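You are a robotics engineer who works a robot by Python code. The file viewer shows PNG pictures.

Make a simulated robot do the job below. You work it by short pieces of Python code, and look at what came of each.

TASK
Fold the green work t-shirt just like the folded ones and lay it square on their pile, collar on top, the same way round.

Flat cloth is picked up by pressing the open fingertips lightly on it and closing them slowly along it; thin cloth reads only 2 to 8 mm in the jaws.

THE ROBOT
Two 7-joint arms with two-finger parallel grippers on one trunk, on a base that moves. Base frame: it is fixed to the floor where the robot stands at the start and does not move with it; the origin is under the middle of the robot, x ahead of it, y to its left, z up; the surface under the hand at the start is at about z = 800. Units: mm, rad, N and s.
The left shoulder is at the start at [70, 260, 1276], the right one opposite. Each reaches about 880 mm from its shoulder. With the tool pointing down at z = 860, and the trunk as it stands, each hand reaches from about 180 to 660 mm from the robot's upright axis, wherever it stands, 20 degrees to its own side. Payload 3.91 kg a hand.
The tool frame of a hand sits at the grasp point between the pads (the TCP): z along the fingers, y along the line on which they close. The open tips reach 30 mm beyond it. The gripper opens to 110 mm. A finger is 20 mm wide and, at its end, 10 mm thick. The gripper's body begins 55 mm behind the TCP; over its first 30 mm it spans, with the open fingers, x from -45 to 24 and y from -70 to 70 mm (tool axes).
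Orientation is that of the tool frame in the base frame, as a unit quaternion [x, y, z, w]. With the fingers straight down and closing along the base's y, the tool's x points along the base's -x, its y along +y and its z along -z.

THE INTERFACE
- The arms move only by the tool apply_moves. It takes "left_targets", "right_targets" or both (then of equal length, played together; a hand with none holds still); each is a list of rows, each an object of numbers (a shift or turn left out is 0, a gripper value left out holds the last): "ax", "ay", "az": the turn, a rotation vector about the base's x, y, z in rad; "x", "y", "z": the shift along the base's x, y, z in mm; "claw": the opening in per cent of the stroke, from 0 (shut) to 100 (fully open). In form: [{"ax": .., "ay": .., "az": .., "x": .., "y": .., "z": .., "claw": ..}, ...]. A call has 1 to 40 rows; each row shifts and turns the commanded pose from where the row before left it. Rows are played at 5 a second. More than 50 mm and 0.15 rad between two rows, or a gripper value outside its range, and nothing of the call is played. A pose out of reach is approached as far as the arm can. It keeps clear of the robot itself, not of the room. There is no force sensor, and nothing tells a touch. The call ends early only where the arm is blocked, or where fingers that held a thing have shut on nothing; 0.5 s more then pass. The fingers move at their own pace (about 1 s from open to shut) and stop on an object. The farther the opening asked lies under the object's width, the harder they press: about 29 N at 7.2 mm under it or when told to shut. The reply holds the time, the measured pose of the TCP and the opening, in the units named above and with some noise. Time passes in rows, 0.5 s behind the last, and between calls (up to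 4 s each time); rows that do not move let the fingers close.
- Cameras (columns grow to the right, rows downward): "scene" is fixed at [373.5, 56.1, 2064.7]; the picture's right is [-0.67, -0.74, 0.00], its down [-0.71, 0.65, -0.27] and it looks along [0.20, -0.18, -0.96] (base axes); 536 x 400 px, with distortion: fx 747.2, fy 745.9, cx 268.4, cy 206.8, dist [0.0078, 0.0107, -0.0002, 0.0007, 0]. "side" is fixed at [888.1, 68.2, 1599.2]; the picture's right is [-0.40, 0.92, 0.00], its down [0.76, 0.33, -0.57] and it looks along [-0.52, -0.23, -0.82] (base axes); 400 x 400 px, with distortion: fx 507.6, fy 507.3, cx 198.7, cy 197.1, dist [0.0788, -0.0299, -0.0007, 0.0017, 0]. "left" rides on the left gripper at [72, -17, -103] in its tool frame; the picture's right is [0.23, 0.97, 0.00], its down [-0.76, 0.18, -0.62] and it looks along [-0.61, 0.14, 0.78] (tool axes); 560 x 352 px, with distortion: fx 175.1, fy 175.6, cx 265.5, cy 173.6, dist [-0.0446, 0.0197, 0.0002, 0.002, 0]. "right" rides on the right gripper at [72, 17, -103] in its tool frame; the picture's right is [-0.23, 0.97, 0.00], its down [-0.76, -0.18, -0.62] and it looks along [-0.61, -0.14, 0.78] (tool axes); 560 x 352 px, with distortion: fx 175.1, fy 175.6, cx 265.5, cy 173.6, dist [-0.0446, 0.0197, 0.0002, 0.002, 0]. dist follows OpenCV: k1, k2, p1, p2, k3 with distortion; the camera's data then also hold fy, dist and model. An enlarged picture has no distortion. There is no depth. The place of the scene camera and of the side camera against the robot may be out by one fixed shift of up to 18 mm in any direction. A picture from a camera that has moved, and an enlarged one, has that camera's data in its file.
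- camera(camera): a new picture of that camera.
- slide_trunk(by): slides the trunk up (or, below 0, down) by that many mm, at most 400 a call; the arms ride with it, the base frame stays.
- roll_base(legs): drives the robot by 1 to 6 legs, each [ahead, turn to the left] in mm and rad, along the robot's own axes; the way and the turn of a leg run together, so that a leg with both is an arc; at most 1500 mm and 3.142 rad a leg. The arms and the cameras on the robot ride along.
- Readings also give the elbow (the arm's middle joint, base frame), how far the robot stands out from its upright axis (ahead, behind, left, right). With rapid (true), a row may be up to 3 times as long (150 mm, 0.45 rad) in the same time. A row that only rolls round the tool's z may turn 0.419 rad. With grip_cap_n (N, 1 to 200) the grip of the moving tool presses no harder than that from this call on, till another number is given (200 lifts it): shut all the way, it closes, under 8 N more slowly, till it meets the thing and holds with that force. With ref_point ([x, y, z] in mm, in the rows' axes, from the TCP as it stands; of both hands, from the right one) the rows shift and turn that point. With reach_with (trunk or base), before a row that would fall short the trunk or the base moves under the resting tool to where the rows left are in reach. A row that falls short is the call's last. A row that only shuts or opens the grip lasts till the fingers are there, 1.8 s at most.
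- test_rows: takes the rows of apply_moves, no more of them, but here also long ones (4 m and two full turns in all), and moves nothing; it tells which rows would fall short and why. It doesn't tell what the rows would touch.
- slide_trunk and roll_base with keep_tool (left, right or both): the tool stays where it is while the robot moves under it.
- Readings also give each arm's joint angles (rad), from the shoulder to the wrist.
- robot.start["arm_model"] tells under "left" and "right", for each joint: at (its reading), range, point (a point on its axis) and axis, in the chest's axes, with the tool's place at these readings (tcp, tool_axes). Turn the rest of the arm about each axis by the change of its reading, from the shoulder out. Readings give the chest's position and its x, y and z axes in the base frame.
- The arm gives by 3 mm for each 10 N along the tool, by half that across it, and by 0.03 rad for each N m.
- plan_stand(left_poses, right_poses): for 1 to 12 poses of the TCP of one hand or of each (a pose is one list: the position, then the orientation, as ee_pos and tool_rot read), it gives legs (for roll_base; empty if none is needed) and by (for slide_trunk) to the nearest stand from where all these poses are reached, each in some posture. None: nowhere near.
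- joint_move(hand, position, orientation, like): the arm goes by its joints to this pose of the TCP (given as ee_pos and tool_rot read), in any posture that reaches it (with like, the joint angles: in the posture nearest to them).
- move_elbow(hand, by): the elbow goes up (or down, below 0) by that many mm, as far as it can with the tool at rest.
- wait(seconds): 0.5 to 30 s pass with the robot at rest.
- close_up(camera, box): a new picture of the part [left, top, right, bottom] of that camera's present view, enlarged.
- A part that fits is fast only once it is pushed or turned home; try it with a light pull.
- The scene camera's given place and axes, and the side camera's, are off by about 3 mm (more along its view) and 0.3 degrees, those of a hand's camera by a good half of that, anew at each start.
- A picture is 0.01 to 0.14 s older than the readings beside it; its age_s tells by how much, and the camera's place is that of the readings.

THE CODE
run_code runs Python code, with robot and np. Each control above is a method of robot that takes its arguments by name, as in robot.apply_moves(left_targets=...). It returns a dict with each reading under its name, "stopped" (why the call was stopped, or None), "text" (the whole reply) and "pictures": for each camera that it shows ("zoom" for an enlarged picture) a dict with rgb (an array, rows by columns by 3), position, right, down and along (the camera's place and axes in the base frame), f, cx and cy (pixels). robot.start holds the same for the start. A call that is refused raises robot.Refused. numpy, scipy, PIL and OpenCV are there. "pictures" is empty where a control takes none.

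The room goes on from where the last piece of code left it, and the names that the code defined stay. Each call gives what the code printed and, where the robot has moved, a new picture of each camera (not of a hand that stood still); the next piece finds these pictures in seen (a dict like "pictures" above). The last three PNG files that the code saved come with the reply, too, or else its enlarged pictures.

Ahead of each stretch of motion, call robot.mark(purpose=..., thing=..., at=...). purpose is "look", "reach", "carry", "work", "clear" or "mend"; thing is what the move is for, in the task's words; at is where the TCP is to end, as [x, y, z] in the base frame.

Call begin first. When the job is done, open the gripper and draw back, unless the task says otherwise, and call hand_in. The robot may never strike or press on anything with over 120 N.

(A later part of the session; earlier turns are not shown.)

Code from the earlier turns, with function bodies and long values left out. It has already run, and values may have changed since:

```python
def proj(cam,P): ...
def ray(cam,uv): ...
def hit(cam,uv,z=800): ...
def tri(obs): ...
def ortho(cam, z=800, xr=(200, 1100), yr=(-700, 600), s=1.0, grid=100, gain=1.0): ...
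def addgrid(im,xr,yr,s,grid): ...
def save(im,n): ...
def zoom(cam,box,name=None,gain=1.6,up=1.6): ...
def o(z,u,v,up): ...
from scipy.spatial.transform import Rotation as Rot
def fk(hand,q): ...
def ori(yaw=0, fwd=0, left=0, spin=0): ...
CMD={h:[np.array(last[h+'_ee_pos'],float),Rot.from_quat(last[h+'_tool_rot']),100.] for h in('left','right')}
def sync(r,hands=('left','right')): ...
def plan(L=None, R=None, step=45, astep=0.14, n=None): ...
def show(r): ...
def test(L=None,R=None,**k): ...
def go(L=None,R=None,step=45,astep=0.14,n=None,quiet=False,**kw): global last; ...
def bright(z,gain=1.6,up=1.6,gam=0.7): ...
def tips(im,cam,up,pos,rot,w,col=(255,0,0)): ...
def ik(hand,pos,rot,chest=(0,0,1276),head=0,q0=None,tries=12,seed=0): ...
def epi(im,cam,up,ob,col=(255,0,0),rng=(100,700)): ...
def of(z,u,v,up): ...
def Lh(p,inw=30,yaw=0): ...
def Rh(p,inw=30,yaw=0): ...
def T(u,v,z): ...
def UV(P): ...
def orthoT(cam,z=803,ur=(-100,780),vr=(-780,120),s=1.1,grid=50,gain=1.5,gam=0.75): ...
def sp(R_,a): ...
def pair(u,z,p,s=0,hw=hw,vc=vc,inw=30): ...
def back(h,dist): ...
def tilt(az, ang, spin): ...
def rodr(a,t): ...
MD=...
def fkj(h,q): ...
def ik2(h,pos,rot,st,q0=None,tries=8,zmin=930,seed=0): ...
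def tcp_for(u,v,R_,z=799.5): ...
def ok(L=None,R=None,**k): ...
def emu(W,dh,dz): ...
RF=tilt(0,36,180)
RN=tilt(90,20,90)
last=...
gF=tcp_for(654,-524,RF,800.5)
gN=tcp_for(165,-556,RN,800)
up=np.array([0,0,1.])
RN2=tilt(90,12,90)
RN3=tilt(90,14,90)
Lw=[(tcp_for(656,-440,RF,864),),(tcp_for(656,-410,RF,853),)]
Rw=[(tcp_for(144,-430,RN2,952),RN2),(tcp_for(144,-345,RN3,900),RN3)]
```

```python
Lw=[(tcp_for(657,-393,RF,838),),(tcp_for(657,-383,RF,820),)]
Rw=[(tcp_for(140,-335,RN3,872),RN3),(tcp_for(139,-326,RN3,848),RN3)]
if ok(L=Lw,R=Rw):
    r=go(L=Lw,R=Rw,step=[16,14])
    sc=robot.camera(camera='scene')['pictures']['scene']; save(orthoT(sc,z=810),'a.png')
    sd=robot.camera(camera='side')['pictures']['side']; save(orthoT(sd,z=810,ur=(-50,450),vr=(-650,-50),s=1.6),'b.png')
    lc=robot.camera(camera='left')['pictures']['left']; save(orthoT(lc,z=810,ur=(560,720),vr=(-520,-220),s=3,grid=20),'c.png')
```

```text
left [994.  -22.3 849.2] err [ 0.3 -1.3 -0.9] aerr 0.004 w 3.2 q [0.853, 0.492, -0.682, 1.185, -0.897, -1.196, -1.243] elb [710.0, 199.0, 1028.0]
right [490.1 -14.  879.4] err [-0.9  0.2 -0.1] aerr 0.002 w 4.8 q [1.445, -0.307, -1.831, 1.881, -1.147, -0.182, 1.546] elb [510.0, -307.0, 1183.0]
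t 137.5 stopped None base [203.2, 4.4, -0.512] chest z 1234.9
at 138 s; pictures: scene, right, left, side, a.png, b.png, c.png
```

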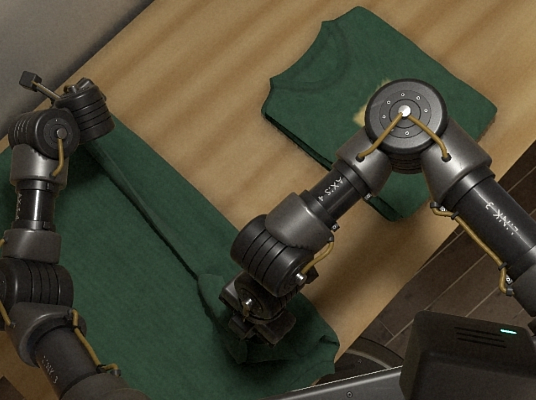

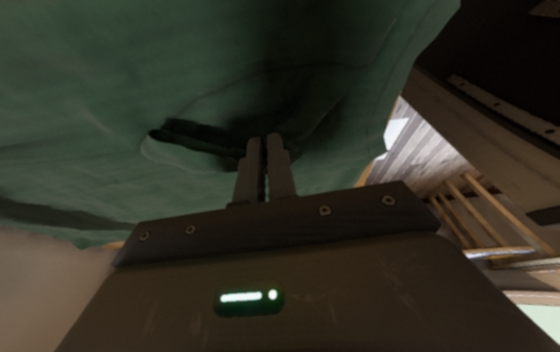

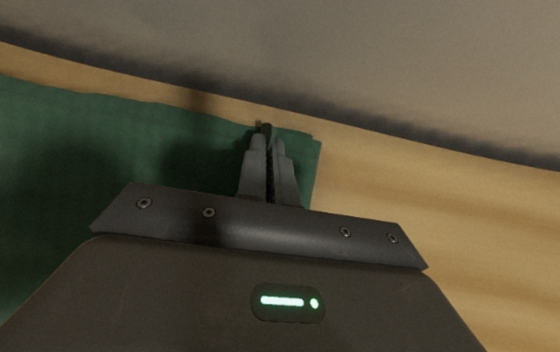

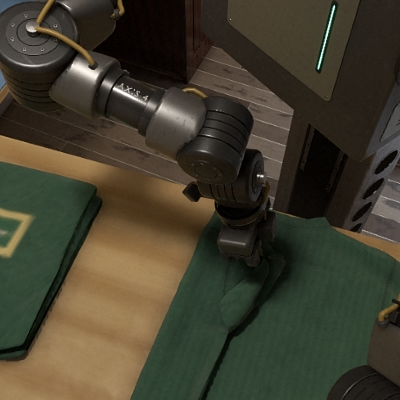

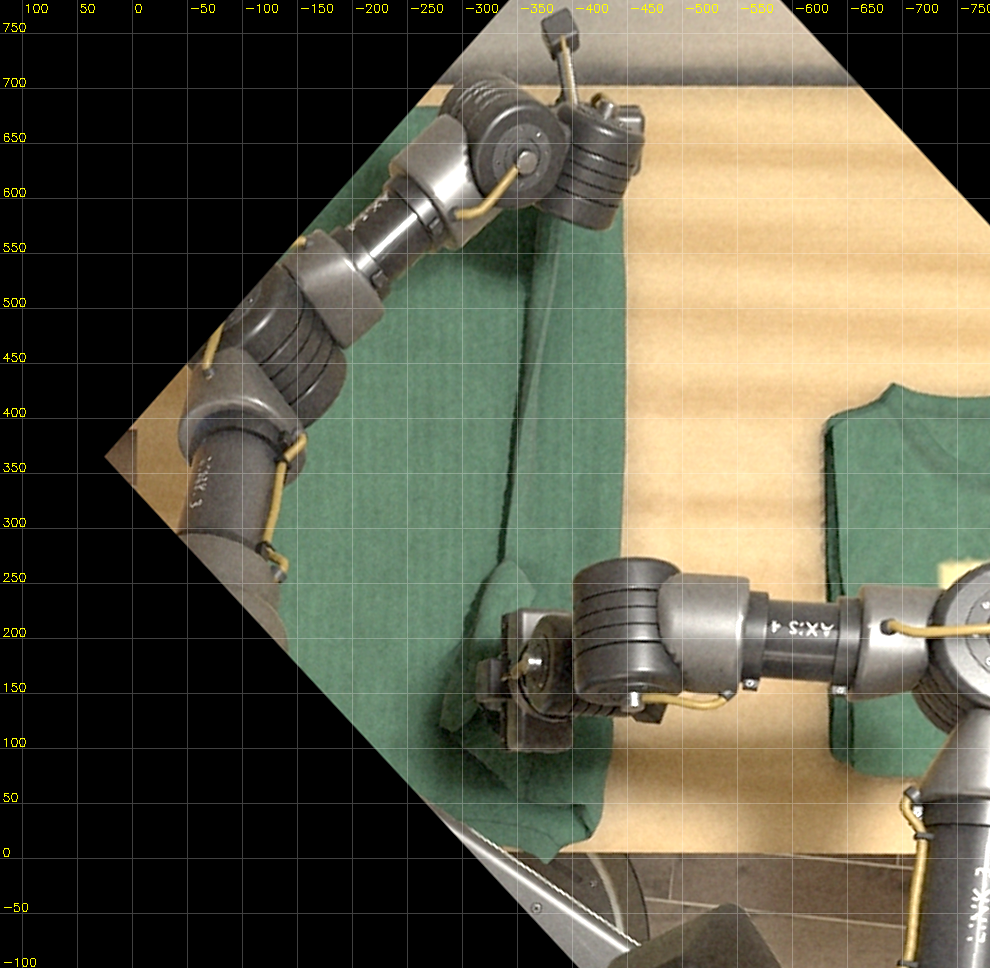

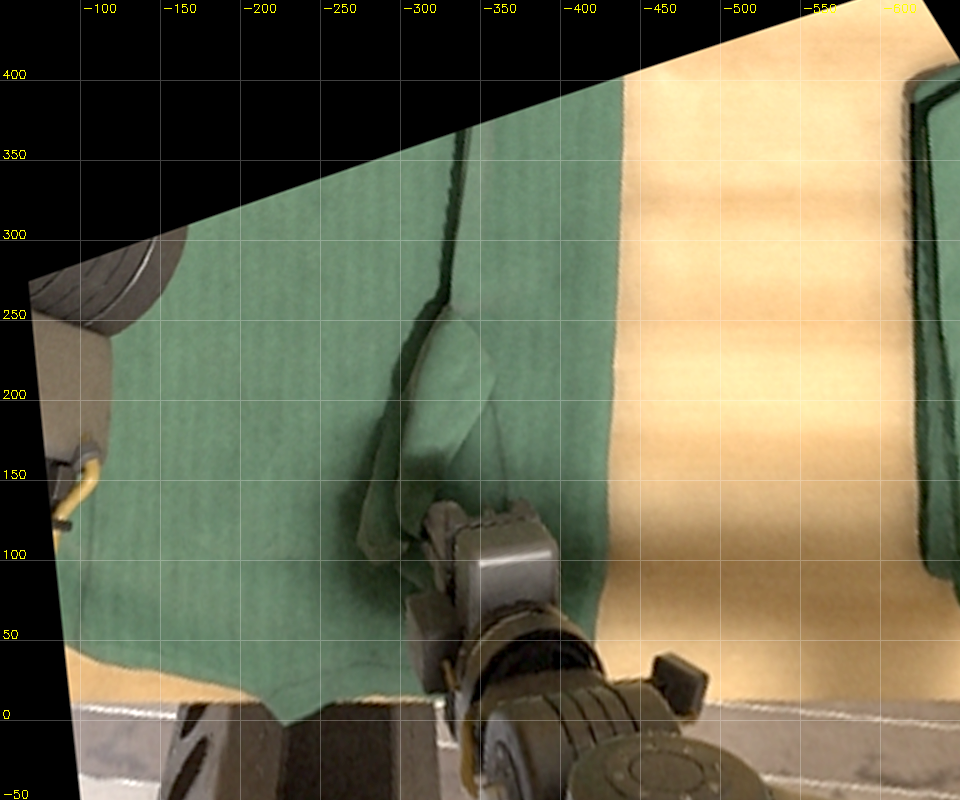

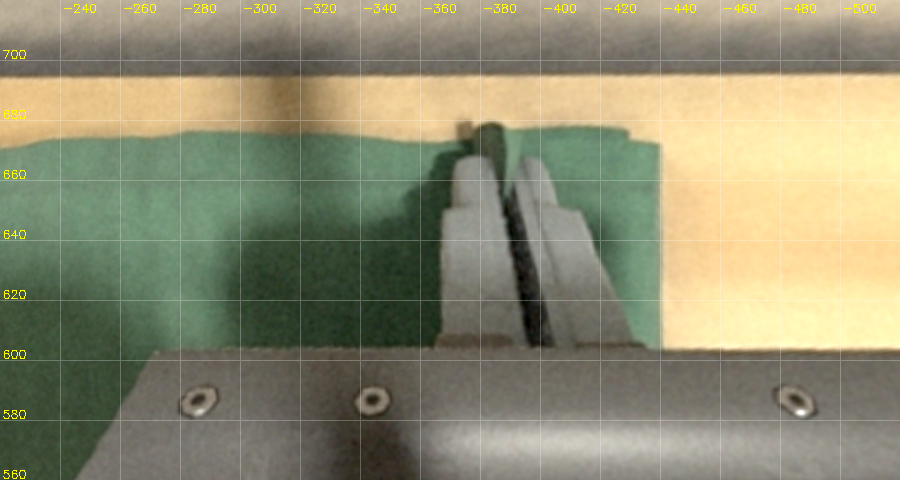

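```python
robot.mark(purpose='clear',thing='right side of the green t-shirt',at=list(T(145,-240,930).round()))
RN4=tilt(90,30,90)
Lw=[(tcp_for(657,-370,RF,820),None,28),(tcp_for(657,-350,RF,823),None,40),(tcp_for(650,-325,RF,845),None,41),(tcp_for(625,-290,RF,900),None,41)]
Rw=[(None,None,20),(tcp_for(142,-295,tilt(90,22,90),846),tilt(90,22,90),22),(tcp_for(145,-255,RN4,850),RN4,22),(tcp_for(145,-235,RN4,905),RN4,40)]
if ok(L=Lw,R=Rw):
    r=go(L=Lw,R=Rw,step=[10,14,18,30],n=[3,0,0,0])
    sc=robot.camera(camera='scene')['pictures']['scene']; save(orthoT(sc,z=810),'a.png')
    sd=robot.camera(camera='side')['pictures']['side']; save(orthoT(sd,z=810,ur=(-50,450),vr=(-650,-50),s=1.6),'b.png')
    lc=robot.camera(camera='left')['pictures']['left']; save(orthoT(lc,z=808,ur=(500,720),vr=(-520,0),s=2.2,grid=20),'c.png')
```

```text
left [953.5  68.4 929.7] err [-0.4 -0.5 -0.4] aerr 0.004 w 44.3 q [0.632, 0.157, 0.426, 1.592, -1.463, -1.772, -1.625] elb [638.0, 136.0, 952.0]
right [488.6  69.8 935.3] err [-1.2  0.5 -0.7] aerr 0.005 w 43.7 q [1.398, -0.328, -1.684, 1.862, -1.03, -0.168, 1.508] elb [509.0, -297.0, 1172.0]
t 140.4 stopped None base [203.2, 4.4, -0.512] chest z 1235.3
at 140 s; pictures: scene, right, left, side, a.png, b.png, c.png
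```

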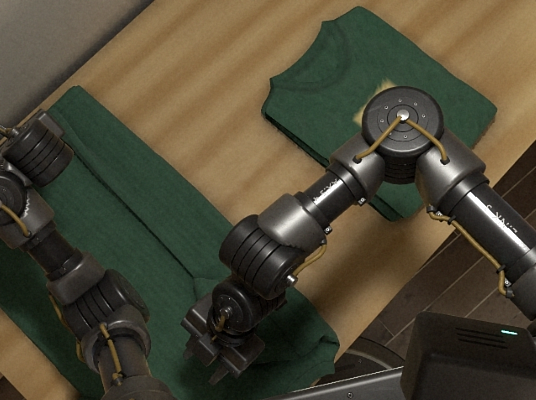

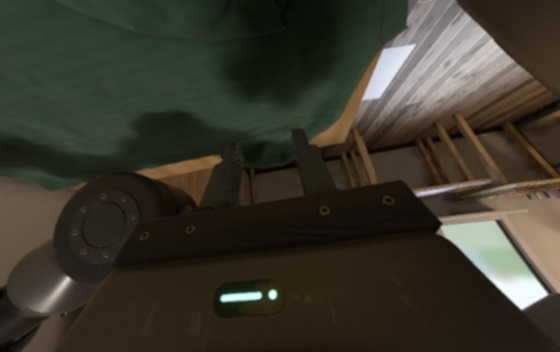

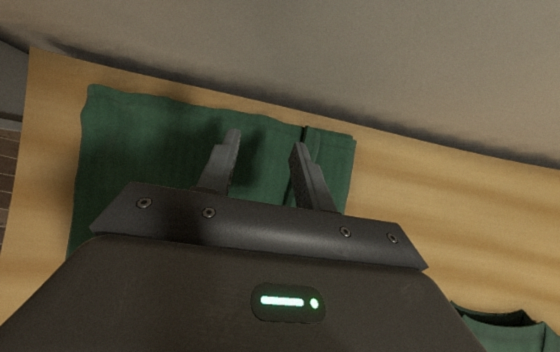

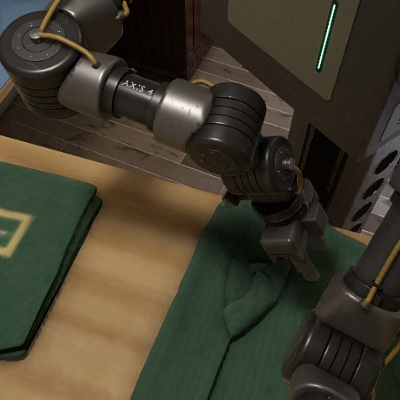

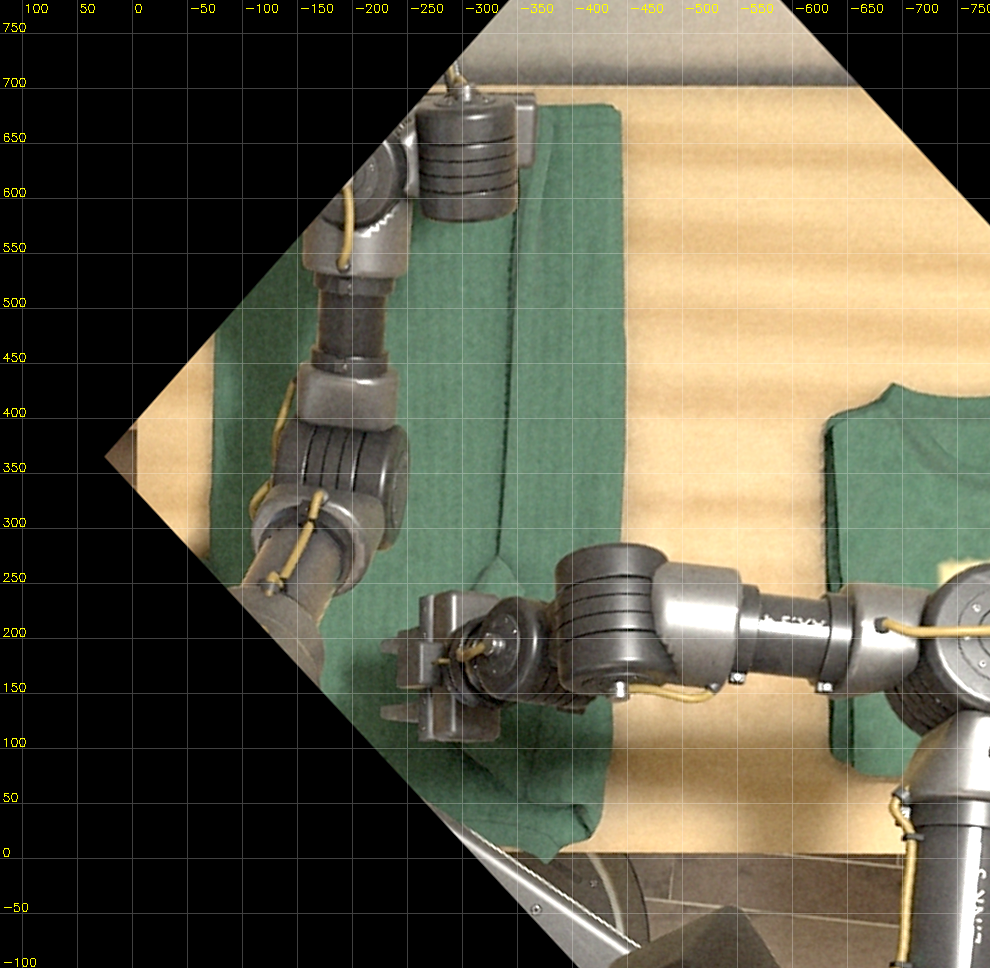

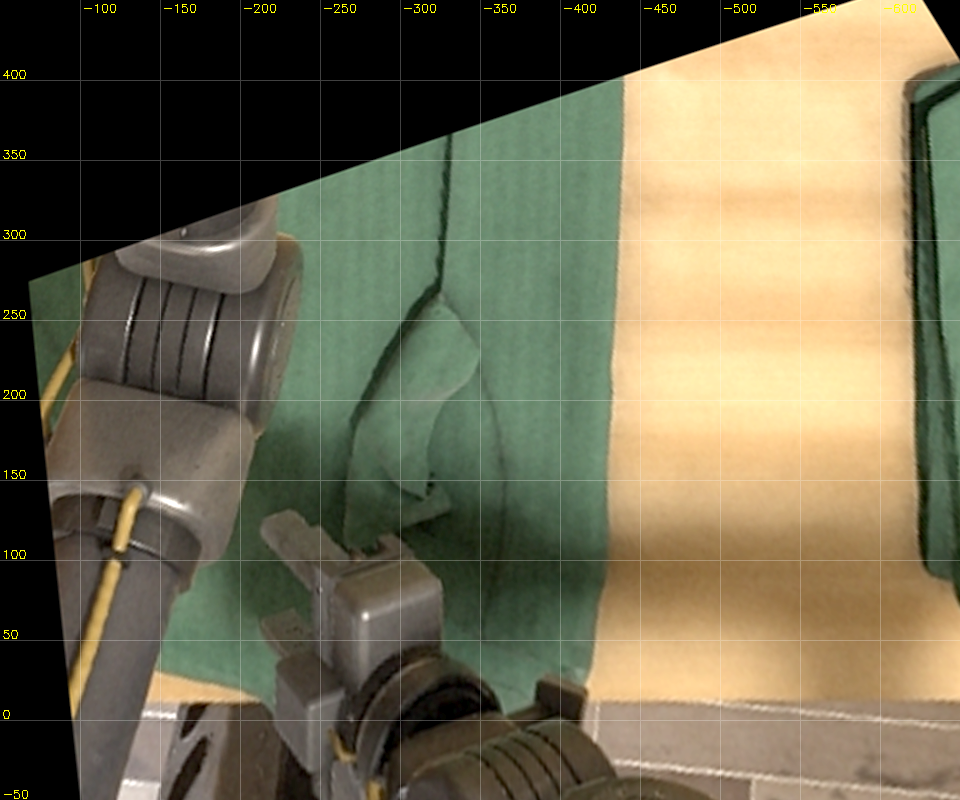

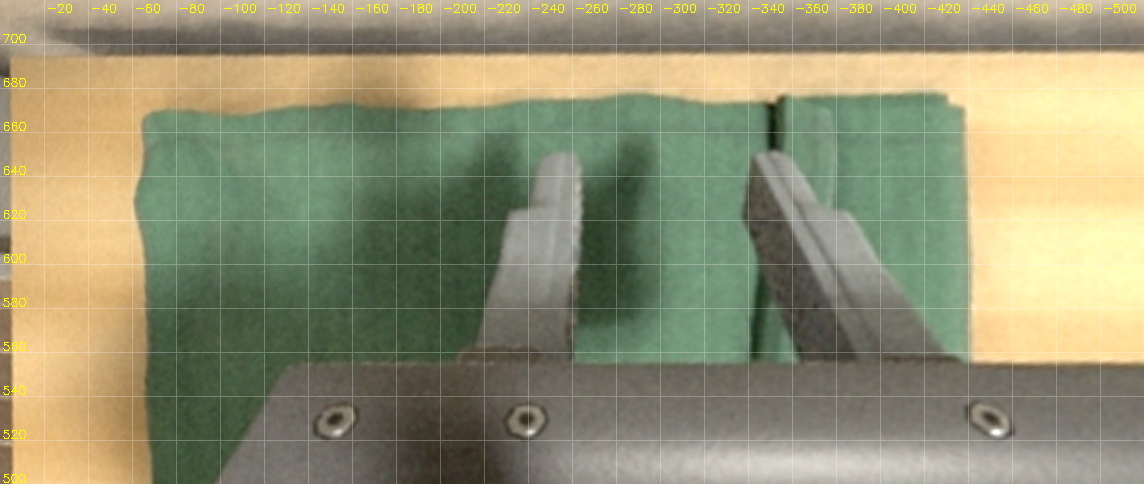

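```python
zd=zoom('side',[195,220,315,360]); save(bright(zd,2.2,2.4),'a.png')
zb=zoom('right',[130,0,330,90]); save(bright(zb,2.4,2.4),'b.png')
```

```text
at 140 s; pictures: a.png, b.png
```

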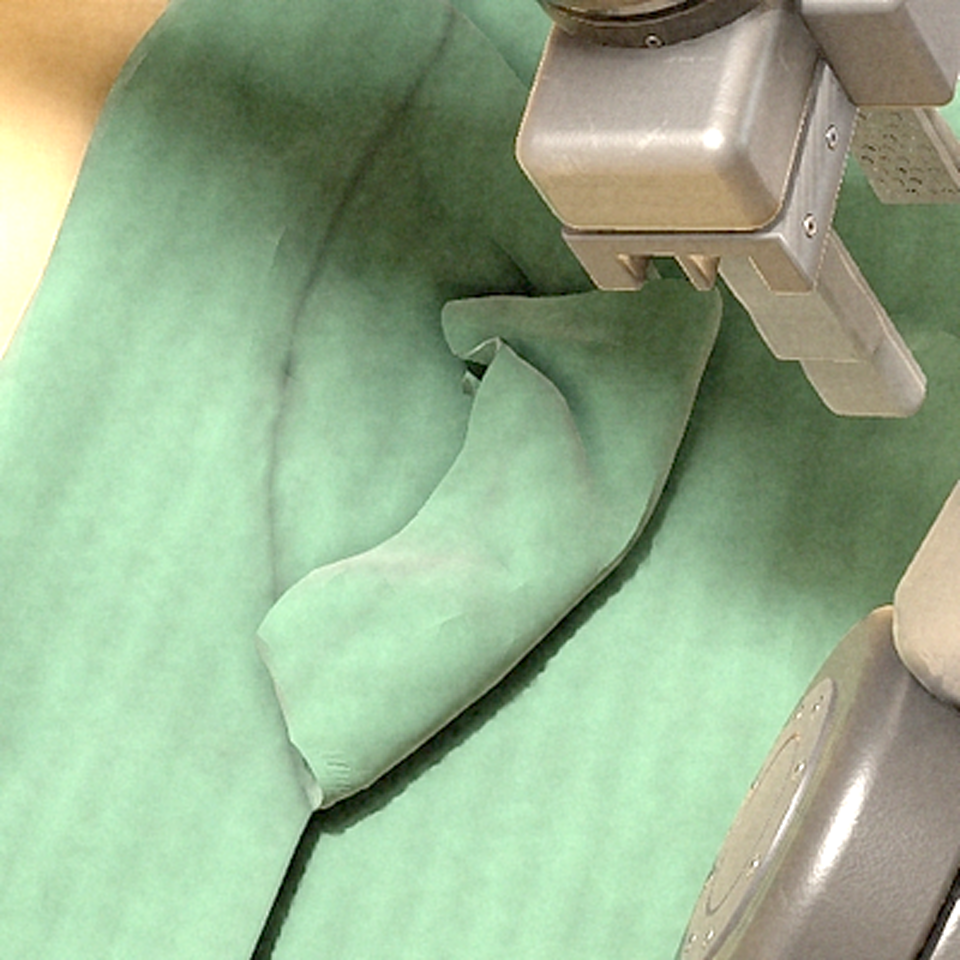

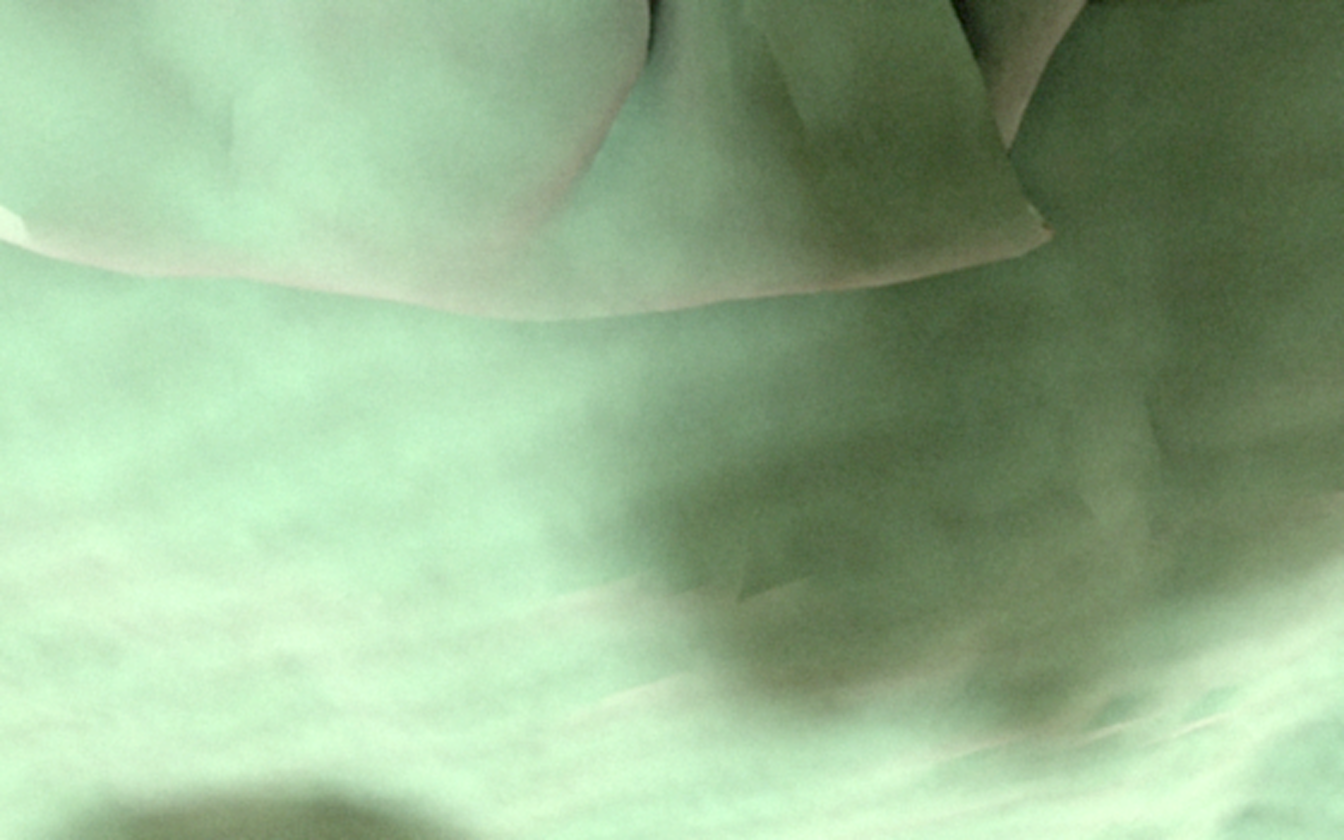

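```python
hd_now=np.degrees(last['robot x, y, heading'][2]); HD=37; dh=HD-hd_now
st_now=(203.2,4.4,hd_now,1235); st_new=(203.2,4.4,HD,1235)
LN=tilt(-90,25,270)
for nm,h,P,R_ in [('rake0','left',tcp_for(185,-355,LN,810),LN),('rake1','left',tcp_for(185,-200,LN,810),LN),('tip','left',tcp_for(140,-15,tilt(-90,15,270),800),tilt(-90,15,270)),('apex','left',T(140,-170,1000),tilt(-90,15,270)),('tgt','left',tcp_for(140,-385,LN,825),LN),('far0','right',tcp_for(650,-82,RF),RF),('far1','right',tcp_for(650,-228,RF),RF)]:
    b=ik2(h,P,R_,st_new); print(nm,round(b[0],2),b[1].round(2),b[2].round())
Lp=emu([(T(185,-290,950),LN)],dh,0)[0]; Rp=emu([(T(555,-110,945),RF)],dh,0)[0]
print(Lp[0].round(),Rp[0].round())
bl=ik2('left',*Lp,st_now); print(bl)
q0=np.array(last['left_joint angles']); Rb=Rot.from_euler('z',hd_now,degrees=True)
for s in np.linspace(0,1,9):
    x,R_,P,J=fkj('left',q0+(bl[1]-q0)*s); f=lambda p:(Rb.apply(p)+[203,4,1235]).round(); print(f(x),f(P[3]),f(P[4]))
```

```text
rake0 0.04 [ 1.19 -0.37 -1.76  1.53 -1.07 -0.23  1.23] [ 453.  314. 1104.]
rake1 0.41 [ 1.31  0.   -1.81  1.78 -0.97 -0.13  1.12] [ 410.  451. 1132.]
tip 0.45 [ 1.42  0.36 -1.93  1.94 -1.01 -0.13  0.96] [ 325.  554. 1170.]
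apex 0.35 [ 1.85 -0.05 -1.79  2.16 -0.96  0.09  1.66] [ 422.  435. 1333.]
tgt -0.05 [ 1.17 -0.4  -1.76  1.66 -1.13 -0.32  1.4 ] [ 454.  299. 1100.]
far0 0.55 [ 1.05  0.15 -0.93  0.67 -0.54 -1.06 -1.43] [ 704.   16. 1063.]
far1 0.72 [ 0.76  0.47 -0.62  1.22 -0.74 -1.22 -1.43] [ 715. -132. 1004.]
[ 362. -286.  950.] [ 697. -525.  945.]
(np.float64(0.1418733523011585), array([ 1.57576814, -0.25955665, -1.73875855,  1.82537356, -0.97001711,
       -0.0131336 ,  1.50991396]), array([ 641.43093954,  -88.60904007, 1231.66741585]))
[953.  73. 930.] [638. 141. 952.] [ 841.  140. 1068.]
[ 943.  -82. 1008.] [656.  99. 981.] [ 831.   44. 1127.]
[ 881. -220. 1083.] [ 668.   60. 1014.] [ 795.  -42. 1183.]
[ 778. -327. 1139.] [ 675.   24. 1050.] [ 740. -113. 1228.]
[ 653. -395. 1162.] [ 676.   -7. 1087.] [ 672. -168. 1257.]
[ 527. -419. 1146.] [ 672.  -34. 1125.] [ 601. -206. 1266.]
[ 427. -404. 1095.] [ 664.  -57. 1162.] [ 536. -228. 1256.]
[ 369. -356. 1023.] [ 654.  -75. 1197.] [ 487. -236. 1229.]
[ 361. -287.  950.] [ 641.  -89. 1232.] [ 461. -233. 1192.]
at 140 s; pictures: none, as the robot has not moved
```

```python
for HD,cz in [(24,1190),(27,1200),(30,1235),(30,1200)]:
    st=(203.2,4.4,HD,cz); LN=tilt(-90,30,270); RF2=tilt(0,42,180)
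    print(HD,cz,[(nm,round(float(ik2(h,P,R_,st,tries=5)[0]),2)) for nm,h,P,R_ in [('rake0','left',tcp_for(185,-355,LN,810),LN),('tip','left',tcp_for(140,-15,tilt(-90,15,270),800),tilt(-90,15,270)),('apex','left',T(140,-170,1000),tilt(-90,15,270)),('tgt','left',tcp_for(140,-400,LN,825),LN),('far0','right',tcp_for(650,-82,RF2),RF2),('far0 36','right',tcp_for(650,-82,RF),RF),('far1','right',tcp_for(650,-228,RF2),RF2)]])
```

```text
24 1190 [('rake0', 0.29), ('tip', 0.27), ('apex', 0.13), ('tgt', 0.15), ('far0', -0.02), ('far0 36', -0.05), ('far1', 0.67)]
27 1200 [('rake0', 0.24), ('tip', 0.34), ('apex', 0.18), ('tgt', 0.12), ('far0', 0.26), ('far0 36', 0.15), ('far1', 0.73)]
30 1235 [('rake0', 0.21), ('tip', 0.45), ('apex', 0.24), ('tgt', 0.1), ('far0', 0.32), ('far0 36', 0.15), ('far1', 0.79)]
30 1200 [('rake0', 0.2), ('tip', 0.38), ('apex', 0.23), ('tgt', 0.08), ('far0', 0.39), ('far0 36', 0.34), ('far1', 0.79)]
at 140 s; pictures: none, as the robot has not moved
```

```python
HD=30; dh=HD-hd_now; LN=tilt(-90,30,270); RF2=tilt(0,42,180)
for h in CMD: CMD[h][2]=last[h+'_grip_width']/1.1
Lp=emu([(T(185,-300,950),LN,50)],dh,0)[0]; Rp=emu([(T(555,-120,945),RF2,41)],dh,0)[0]
print(Lp[0].round(),Rp[0].round())
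Rw=[((520,-170,985),tilt(60,25,90),41),((610,-360,975),tilt(-20,30,105),41),Rp]
Lw=[((950,75,965),None),((945,80,1000),None),None]
print(ok(L=Lw,R=Rw))
print(ok(L=Lw+[((700,0,1010),tilt(-45,30,190)),((520,-130,975),tilt(-110,28,205)),Lp],R=Rw))
```

```text
[ 388. -271.  950.] [ 749. -467.  945.]
True
33 left hand would fall short: row 19, 20, 21, 22, 23, 24, 25, 26, 27, 28, 29, 30, 31, 32, 33 (row 19: joint 6 at its end (1 is at the shoulder); short by 19.0 mm and 0.035 rad; the last pose is in reach with the trunk moved by 100.0 mm; with reach_with the robot looks for a place from which the rows are in reach)
False
at 140 s; pictures: scene, side
```

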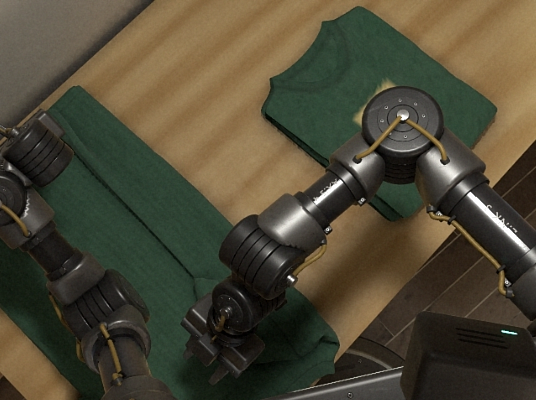

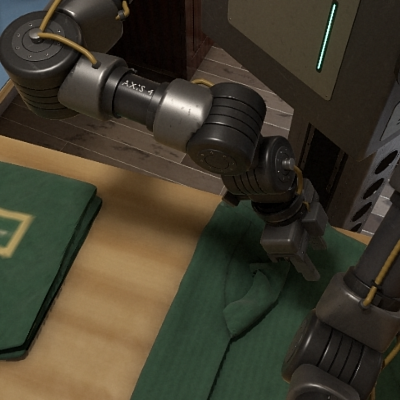

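```python
def track(h,q,pos,rot,st,steps=20):
    m=MD[h];ch=np.array([st[0],st[1],st[3]]);Rb=Rot.from_euler('z',st[2],degrees=True)
    p=Rb.inv().apply(np.array(pos)-ch);Rt=(Rb.inv()*rot).as_matrix(); q=np.array(q,float)
    for it in range(120):
        x,R,P,J=fkj(h,q); e=np.r_[(p-x)/300,Rot.from_matrix(Rt@R.T).as_rotvec()]
        dq=J.T@np.linalg.solve(J@J.T+1e-3*np.eye(6),e); q=np.clip(q+dq*min(1,0.05/max(1e-9,np.abs(dq).max())),m['lo'],m['hi'])
    return q,np.linalg.norm(e)
def swing(h,q,st):
    m=MD[h]; q=q.copy(); x0,R0_,P,J=fkj(h,q); zs=[P[3][2]+st[3]]
    for i in range(150):
        x,R,P,J=fkj(h,q); n=np.linalg.svd(J)[2][-1]
        if fkj(h,q+1e-3*n)[2][3][2]<P[3][2]: n=-n
        q2=q+0.04*n; x,R,P,J=fkj(h,q2); q2+=np.linalg.pinv(J)@np.r_[(x0-x)/300,Rot.from_matrix(R0_@R.T).as_rotvec()]
        if (q2<m['lo']).any() or (q2>m['hi']).any(): break
        q=q2; zs.append(fkj(h,q)[2][3][2]+st[3])
    return round(zs[0]),round(max(zs)),q.round(2)
for pos,rot in [((945,80,1000),CMD['left'][1]),((945,40,1000),tilt(-25,48,180)),((930,0,1000),tilt(-40,52,180)),((930,-20,1010),tilt(-50,60,180))]:
    q,e=track('left',last['left_joint angles'],pos,rot,st_now); print(q.round(2),round(e,3),swing('left',q,st_now))
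```

```text
[ 0.76 -0.03  0.68  1.75 -1.33 -2.01 -2.05] 0.0 (978, 978, array([ 0.76, -0.03,  0.68,  1.75, -1.33, -2.01, -2.05]))
[ 0.75 -0.13  0.87  1.83 -1.46 -1.67 -2.02] 0.0 (972, 972, array([ 0.75, -0.13,  0.87,  1.83, -1.46, -1.67, -2.02]))
[ 0.93 -0.35  1.27  1.84 -1.41 -1.67 -2.37] 0.0 (1024, 1026, array([ 0.94, -0.35,  1.28,  1.84, -1.45, -1.68, -2.35]))
[ 1.25 -0.4   1.82  1.8  -1.47 -1.74 -2.71] 0.013 (1114, 1114, array([ 1.25, -0.4 ,  1.82,  1.8 , -1.47, -1.74, -2.71]))
at 140 s; pictures: none, as the robot has not moved
```

```python
def jpath(h,qa,qb,st):
    Rb=Rot.from_euler('z',st[2],degrees=True); f=lambda p:(Rb.apply(p)+[st[0],st[1],st[3]]).round()
    xa=fkj(h,qa)[0];xb=fkj(h,qb)[0];dev=0
    for s in np.linspace(0,1,7):
        x,R_,P,J=fkj(h,qa+(qb-qa)*s); u_=(xb-xa)/np.linalg.norm(xb-xa); dev=max(dev,np.linalg.norm(np.cross(x-xa,u_))); print('  ',f(x),f(P[3]),f(P[4]))
    print('  dev',round(dev))
q0=np.array(last['left_joint angles'])
for pos,rot in [((700,-20,1000),tilt(-70,22,195)),((600,-90,985),tilt(-100,24,200))]:
    b=ik2('left',pos,rot,st_now,q0=[1.6,.4,-1.7,1.8,-1,0,0],tries=1); print(round(b[0],2),b[1].round(2)); jpath('left',q0,b[1],st_now)
```

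```text
0.14 [ 1.88  0.78 -1.96  2.38 -1.07 -0.27  0.82]
   [954.  74. 930.] [638. 141. 952.] [ 841.  140. 1068.]
   [ 970.  -48. 1093.] [ 695.  139. 1015.] [ 830.   69. 1193.]
   [ 912. -151. 1192.] [ 735.  146. 1082.] [ 782.   16. 1271.]
   [ 830. -210. 1204.] [ 760.  163. 1149.] [ 731.  -14. 1300.]
   [ 768. -207. 1148.] [ 771.  191. 1212.] [ 696.  -16. 1294.]
   [ 732. -138. 1066.] [ 769.  228. 1268.] [ 681.   11. 1273.]
   [ 700.  -20. 1000.] [ 755.  273. 1313.] [ 676.   61. 1252.]
  dev 308
0.09 [ 1.78  0.54 -1.89  2.42 -0.97 -0.3   1.17]
   [954.  74. 930.] [638. 141. 952.] [ 841.  140. 1068.]
   [ 961.  -63. 1086.] [ 687.  127. 1007.] [ 824.   59. 1184.]
   [ 887. -182. 1187.] [ 723.  121. 1066.] [ 770.   -4. 1259.]
   [ 778. -256. 1206.] [ 748.  122. 1127.] [ 707.  -43. 1288.]
   [ 682. -267. 1150.] [ 762.  132. 1186.] [ 658.  -55. 1280.]
   [ 626. -208. 1060.] [ 768.  152. 1243.] [ 632.  -38. 1256.]
   [600. -90. 985.] [ 766.  180. 1296.] [ 627.    3. 1232.]
  dev 323
at 140 s; pictures: none, as the robot has not moved
```

```python
cands={
'a':[((990,-20,990),tilt(-10,42,180)),((930,-120,1020),tilt(-45,35,185)),((700,-110,1000),tilt(-80,25,195)),((520,-170,975),tilt(-115,28,205)),Lp],
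'b':[((990,20,1040),tilt(-15,60,180)),((900,-60,1060),tilt(-50,55,185)),((700,-110,1000),tilt(-80,35,195)),((520,-170,975),tilt(-115,28,205)),Lp],
'c':[((980,-60,980),tilt(-20,38,180)),((900,-170,1000),tilt(-55,28,185)),((700,-170,1000),tilt(-85,22,195)),((520,-200,975),tilt(-115,28,205)),Lp]}
for k,W in cands.items(): print(k,ok(L=W,R=Rw))
```

```text
27 left hand would fall short: row 15, 16, 17, 18, 19, 20, 21, 22, 23, 24, 25, 26, 27 (row 15: joint 6 at its end (1 is at the shoulder); short by 29.0 mm and 0.052 rad; the last pose is in reach with the trunk moved by 100.0 mm; with reach_with the robot looks for a place from which the rows are in reach)
a False
b True
26 left hand would fall short: row 14, 15, 16, 17, 18, 19, 20, 21, 22, 23, 24, 25, 26 (row 14: joint 6 at its end (1 is at the shoulder); short by 8.0 mm and 0.017 rad; the last pose is in reach with the trunk moved by 100.0 mm; with reach_with the robot looks for a place from which the rows are in reach)
c False
at 140 s; pictures: scene, side
```

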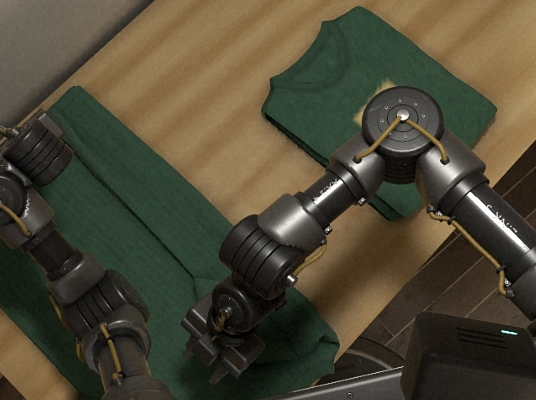

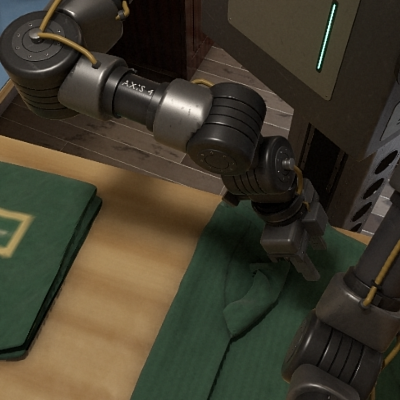

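```python
robot.mark(purpose='reach',thing='turned-back end of the right sleeve',at=list(T(185,-355,840).round()))
W=cands['b']
r=go(L=W[:2],R=Rw[:2])
print(ok(L=W[2:],R=Rw[2:]))
```

```text
left [ 922.8  -41.3 1053.9] err [22.8 18.7 -6.1] aerr 0.157 w 44.3 q [0.679, -0.278, 0.546, 1.967, -0.15, -1.651, -2.878] elb [568.0, -8.0, 965.0]
right [ 593.8 -329.   976.6] err [-16.2  31.    1.6] aerr 0.121 w 43.7 q [1.705, 0.353, -1.806, 2.105, -1.241, -0.421, 0.906] elb [403.0, -528.0, 1277.0]
t 145.2 stopped None base [203.2, 4.4, -0.512] chest z 1234.9
t: 145.2
left_ee_pos: [922.8, -41.3, 1053.9]
left_tool_rot: [0.888, 0.067, 0.347, 0.295]
left_grip_width: 44.3
left_joint angles: [0.679, -0.278, 0.546, 1.967, -0.15, -1.651, -2.878]
left_elbow: [568.0, -8.0, 965.0]
left hand out of reach, approached as far as the arm can: row 11 (row 11: the arm would meet the robot's body; short by 10.0 mm and 0.052 rad)
right_ee_pos: [593.8, -329.0, 976.6]
right_tool_rot: [0.785, -0.579, 0.192, -0.108]
right_grip_width: 43.7
right_joint angles: [1.705, 0.353, -1.806, 2.105, -1.241, -0.421, 0.906]
right_elbow: [403.0, -528.0, 1277.0]
left joints allow a turn about the tool's z of: [0.0, -6.283]
right joints allow a turn about the tool's z of: [2.094, -3.84]
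trunk travel left (down, up): [-745.0, 195.0]
robot x, y, heading: [203.2, 4.4, -0.512]
stands out: [690.0, 280.0, 420.0, 430.0]
chest position: [203.2, -0.2, 1234.9]
chest axes: [[0.8712, -0.4909, -0.0002], [0.4909, 0.8712, 0.0002], [0.0001, -0.0002, 1.0]]
Traceback (most recent call last):
  File "code68", line 4, in <module>
    r=go(L=W[:2],R=Rw[:2])
  File "code8", line 52, in go
    print(r['text']); sync(r,list(rows)); raise RuntimeError('fell short')
                                          ^^^^^^^^^^^^^^^^^^^^^^^^^^^^^^^^
RuntimeError: fell short
at 145 s; pictures: scene, right, left, side
```

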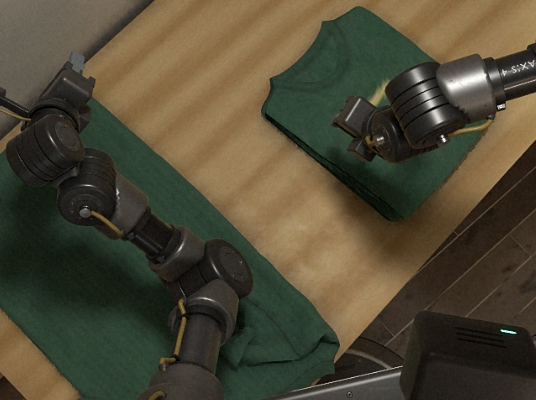

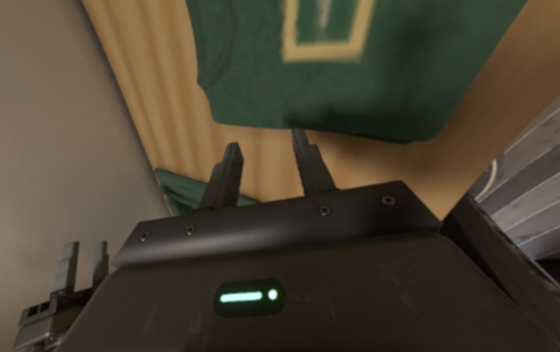

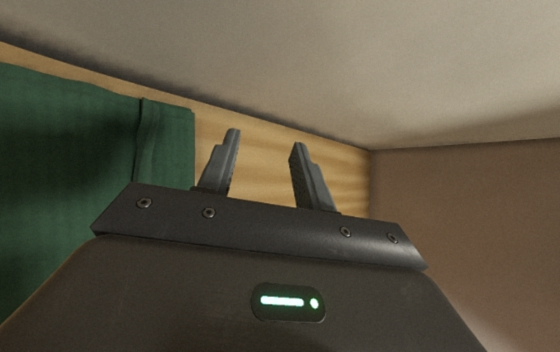

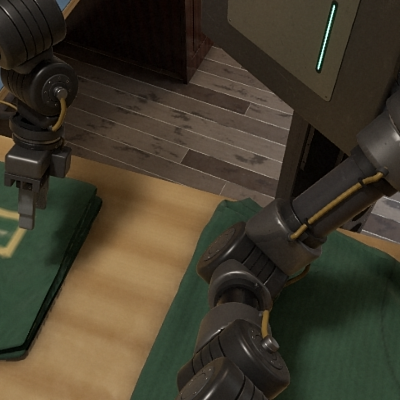

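```python
for h in CMD: CMD[h][2]=last[h+'_grip_width']/1.1
q0=np.array(last['left_joint angles'])
for pos,rot,qi in [((850,-80,1040),tilt(-50,50,185),[1.2,.7,-1.2,2.0,-.8,-.7,-.8]),((750,-100,1020),tilt(-65,42,190),[1.3,.7,-1.3,2.1,-.8,-.5,-.5]),((650,-130,1000),tilt(-85,35,195),[1.4,.5,-1.5,2.2,-.8,-.5,0])]:
    q,e=track('left',qi,pos,rot,st_now); print(q.round(2),round(e,3)); jpath('left',q0,q,st_now)
```

```text
[ 1.28  0.85 -1.17  2.06 -1.15 -0.72  0.01] 0.0
   [ 923.  -36. 1054.] [568.  -3. 965.] [ 748.   44. 1107.]
   [ 942.  -69. 1194.] [629.  34. 988.] [ 758.   34. 1182.]
   [ 912. -124. 1284.] [ 679.   76. 1019.] [ 753.   21. 1234.]
   [ 867. -178. 1300.] [ 718.  125. 1055.] [ 744.   12. 1259.]
   [ 838. -204. 1246.] [ 744.  178. 1095.] [ 741.   14. 1261.]
   [ 838. -175. 1147.] [ 755.  237. 1133.] [ 747.   32. 1246.]
   [ 850.  -80. 1040.] [ 751.  298. 1168.] [ 758.   70. 1222.]
  dev 279
[ 1.43  0.78 -1.39  2.24 -1.19 -0.58  0.5 ] 0.0
   [ 923.  -36. 1054.] [568.  -3. 965.] [ 748.   44. 1107.]
   [ 929.  -84. 1226.] [631.  26. 996.] [ 749.   25. 1198.]
   [ 866. -155. 1333.] [ 684.   62. 1034.] [ 728.    5. 1257.]
   [ 786. -222. 1341.] [ 724.  104. 1078.] [ 705.  -10. 1282.]
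   [ 735. -251. 1262.] [ 751.  153. 1122.] [ 691.  -11. 1278.]
   [ 731. -213. 1138.] [ 764.  208. 1164.] [ 692.    6. 1257.]
   [ 750. -100. 1020.] [ 763.  269. 1201.] [ 703.   44. 1229.]
  dev 342
[ 1.57  0.61 -1.61  2.33 -1.1  -0.46  0.89] 0.0
   [ 923.  -36. 1054.] [568.  -3. 965.] [ 748.   44. 1107.]
   [ 914. -105. 1251.] [ 630.   14. 1003.] [ 739.   10. 1210.]
   [ 818. -190. 1370.] [ 681.   37. 1048.] [ 703.  -20. 1274.]
   [ 699. -265. 1371.] [ 720.   67. 1097.] [ 665.  -42. 1296.]
   [ 624. -295. 1270.] [ 749.  105. 1146.] [ 642.  -49. 1286.]
   [ 615. -252. 1125.] [ 766.  151. 1192.] [ 640.  -35. 1258.]
   [ 650. -130. 1000.] [ 771.  205. 1233.] [ 653.    3. 1225.]
  dev 391
at 145 s; pictures: none, as the robot has not moved
```

```python
robot.mark(purpose='mend',thing='left elbow posture',at=list(np.round(last['left_ee_pos'])))
try:
    r=robot.move_elbow(hand='left',by=220); last=r; show(r); print(r['text'][-600:])
except robot.Refused as e: print('refused',e)
```

```text
left [ 922.9  -41.1 1053.8] err [ 0.1  0.2 -0.1] aerr 0.000 w 44.3 q [0.679, -0.278, 0.546, 1.967, -0.15, -1.651, -2.878] elb [568.0, -8.0, 965.0]
right [ 593.8 -328.9  976.6] err [0.  0.1 0. ] aerr 0.002 w 43.7 q [1.705, 0.353, -1.806, 2.105, -1.241, -0.421, 0.906] elb [403.0, -528.0, 1277.0]
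t 145.6 stopped None base [203.2, 4.4, -0.512] chest z 1234.9
, 1.967, -0.15, -1.651, -2.878]
left_elbow: [568.0, -8.0, 965.0]
left hand out of reach, approached as far as the arm can: row 1
right_ee_pos: [593.8, -328.9, 976.6]
right_tool_rot: [0.785, -0.579, 0.193, -0.108]
right_grip_width: 43.7
right_joint angles: [1.705, 0.353, -1.806, 2.105, -1.241, -0.421, 0.906]
right_elbow: [403.0, -528.0, 1277.0]
trunk travel left (down, up): [-745.0, 195.0]
robot x, y, heading: [203.2, 4.4, -0.512]
stands out: [690.0, 280.0, 420.0, 430.0]
chest position: [203.3, -0.1, 1234.9]
chest axes: [[0.8712, -0.4909, -0.0002], [0.4909, 0.8712, 0.0], [0.0002, -0.0001, 1.0]]
at 146 s; pictures: scene, side
```

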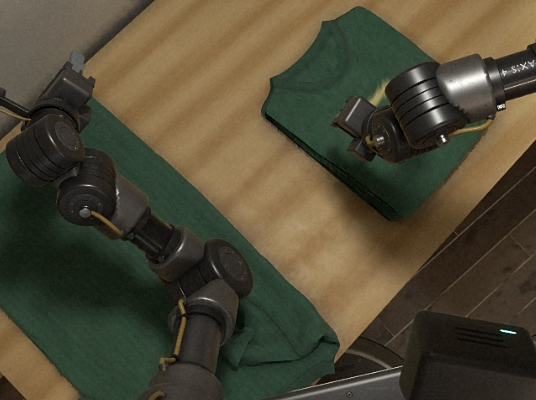

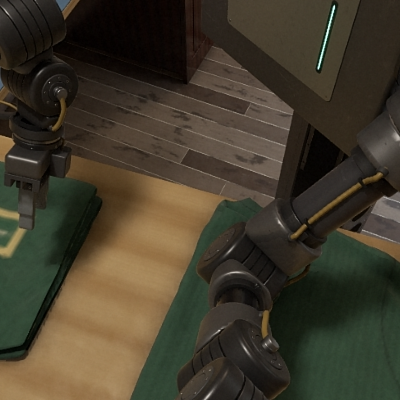

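```python
def nullpath(h,q,n0,N=120):
    m=MD[h]; x0,R0_,P,J=fkj(h,q); out=[q]; prev=n0
    for i in range(N):
        x,R,P,J=fkj(h,q); n=np.linalg.svd(J)[2][-1]
        if n@prev<0: n=-n
        prev=n; q2=q+0.04*n; x,R,P,J=fkj(h,q2); q2=q2+np.linalg.pinv(J)@np.r_[(x0-x)/300,Rot.from_matrix(R0_@R.T).as_rotvec()]
        if (q2<m['lo']).any() or (q2>m['hi']).any(): break
        q=q2; out.append(q)
    return np.array(out)
Q=nullpath('left',q0,np.array([0,1,-1,0,0,0,1.]))
Rb=Rot.from_euler('z',hd_now,degrees=True)
for q in Q[::10]: print(q.round(2),(Rb.apply(fkj('left',q)[2][3])+[203,0,1235]).round())
for i in (50,65):
    if i<len(Q): jpath('left',q0,Q[i],st_now)
```

```text
[ 0.68 -0.28  0.55  1.97 -0.15 -1.65 -2.88] [568.  -8. 965.]
at 146 s; pictures: none, as the robot has not moved
```

```python
def nullpath(h,q,sg,N=140):
    m=MD[h]; x0,R0_,P,J=fkj(h,q); out=[q]; prev=sg*np.linalg.svd(J)[2][-1]
    for i in range(N):
        x,R,P,J=fkj(h,q); n=np.linalg.svd(J)[2][-1]
        if n@prev<0: n=-n
        prev=n; q2=q+0.04*n; x,R,P,J=fkj(h,q2); q=q2+np.linalg.pinv(J)@np.r_[(x0-x)/300,Rot.from_matrix(R0_@R.T).as_rotvec()]
        out.append(q)
    return np.array(out)
for sg in (1,-1):
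    Q=nullpath('left',q0,sg); print(sg)
    for q in Q[::14]: print('  ',q.round(2),(Rb.apply(fkj('left',q)[2][3])+[203,0,1235]).round())
```

```text
1
   [ 0.68 -0.28  0.55  1.97 -0.15 -1.65 -2.88] [568.  -8. 965.]
   [ 0.76 -0.35  0.76  1.95 -0.6  -1.66 -2.65] [570. -33. 988.]
   [ 0.88 -0.4   1.    1.93 -1.04 -1.7  -2.43] [ 582.  -55. 1019.]
   [ 1.04 -0.43  1.27  1.88 -1.45 -1.76 -2.25] [ 600.  -73. 1063.]
   [ 1.24 -0.43  1.59  1.83 -1.83 -1.87 -2.15] [ 622.  -86. 1120.]
   [ 1.47 -0.39  1.97  1.78 -2.13 -2.02 -2.18] [ 646.  -85. 1187.]
   [ 1.67 -0.27  2.36  1.74 -2.39 -2.17 -2.3 ] [ 674.  -60. 1250.]
   [ 1.81 -0.09  2.74  1.7  -2.64 -2.31 -2.48] [ 706.  -10. 1296.]
   [ 1.87  0.13  3.12  1.68 -2.88 -2.41 -2.7 ] [ 737.   56. 1314.]
   [ 1.83  0.35  3.5   1.67 -3.12 -2.45 -2.93] [ 759.  124. 1299.]
   [ 1.71  0.53  3.91  1.68 -3.35 -2.43 -3.16] [ 770.  178. 1258.]
-1
   [ 0.68 -0.28  0.55  1.97 -0.15 -1.65 -2.88] [568.  -8. 965.]
   [ 0.64 -0.18  0.34  1.96  0.3  -1.65 -3.11] [577.  21. 952.]
   [ 0.64 -0.07  0.14  1.95  0.76 -1.67 -3.34] [597.  51. 949.]
   [ 0.67  0.06 -0.06  1.91  1.21 -1.72 -3.56] [627.  85. 958.]
   [ 0.73  0.23 -0.3   1.86  1.64 -1.81 -3.72] [664. 127. 979.]
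   [ 0.84  0.42 -0.62  1.8   2.   -1.95 -3.75] [ 703.  174. 1019.]
   [ 1.02  0.57 -1.01  1.76  2.28 -2.11 -3.67] [ 735.  209. 1074.]
   [ 1.23  0.65 -1.43  1.72  2.49 -2.24 -3.54] [ 756.  222. 1133.]
   [ 1.46  0.64 -1.86  1.7   2.69 -2.34 -3.39] [ 768.  214. 1192.]
   [ 1.67  0.56 -2.29  1.68  2.89 -2.42 -3.2 ] [ 771.  186. 1247.]
   [ 1.81  0.39 -2.7   1.67  3.11 -2.45 -2.98] [ 762.  137. 1292.]
at 146 s; pictures: none, as the robot has not moved
```

```python
from scipy.optimize import minimize
ch=np.array([203,0,1235.]); goal=Rb.inv().apply(Lp[0]-ch); Rgoal=(Rb.inv()*Lp[1]).as_matrix()
def cost(q1):
    X=np.array([fkj('left',q0+(q1-q0)*s)[0] for s in np.linspace(0,1,9)]); R1=fkj('left',q1)[1]
    W_=Rb.apply(X)+ch; u_=(X[-1]-X[0])/(np.linalg.norm(X[-1]-X[0])+1e-6); dev=np.linalg.norm(np.cross(X-X[0],u_),axis=1).max()
    return np.linalg.norm(np.diff(X,axis=0),axis=1).sum()+np.linalg.norm(X[-1]-goal)+80*Rot.from_matrix(R1@Rgoal.T).magnitude()+5*max(0,dev-130)+5*max(0,W_[:,0].max()-960)+5*max(0,980-W_[:,2].min())+3*max(0,-200-W_[:,1].min())
bd=[(0.3,2.2),(-0.1,1.2),(-2.2,-1.0),(1.2,2.35),(-1.25,0.8),(-1.0,0.5),(-2.7,2.0)]
res=min((minimize(cost,np.array([a+(b-a)*t for (a,b),t in zip(bd,np.random.default_rng(s).uniform(.2,.8,7))]),bounds=bd,method='SLSQP') for s in range(5)),key=lambda r:r.fun)
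q1=res.x; print(res.fun,q1.round(2)); jpath('left',q0,q1,st_now)
x,R1,P,J=fkj('left',q1); pos1=Rb.apply(x)+ch; rot1=Rb*Rot.from_matrix(R1); print(pos1,rot1.as_matrix().round(2).T,(rot1*Lp[1].inv()).magnitude())
```

```text
779.7743915555187 [ 0.3   0.25 -1.    2.28  0.8  -1.   -1.35]
   [ 923.  -36. 1054.] [568.  -3. 965.] [ 748.   44. 1107.]
   [ 916.  -61. 1091.] [570.  25. 948.] [ 729.   22. 1120.]
   [ 892.  -98. 1110.] [568.  54. 931.] [ 700.   -2. 1116.]
   [ 851. -138. 1109.] [564.  86. 916.] [ 661.  -23. 1099.]
   [ 797. -172. 1087.] [556. 119. 902.] [ 615.  -34. 1069.]
   [ 732. -193. 1049.] [546. 155. 891.] [ 563.  -31. 1032.]
   [ 662. -195. 1000.] [535. 194. 883.] [507. -10. 995.]
  dev 89
[ 661.7183998  -199.7100277   999.66501214] [[ 0.68  0.64 -0.36]
 [ 0.44  0.05  0.9 ]
 [ 0.59 -0.77 -0.25]] 1.3702925481279964
at 146 s; pictures: none, as the robot has not moved
```

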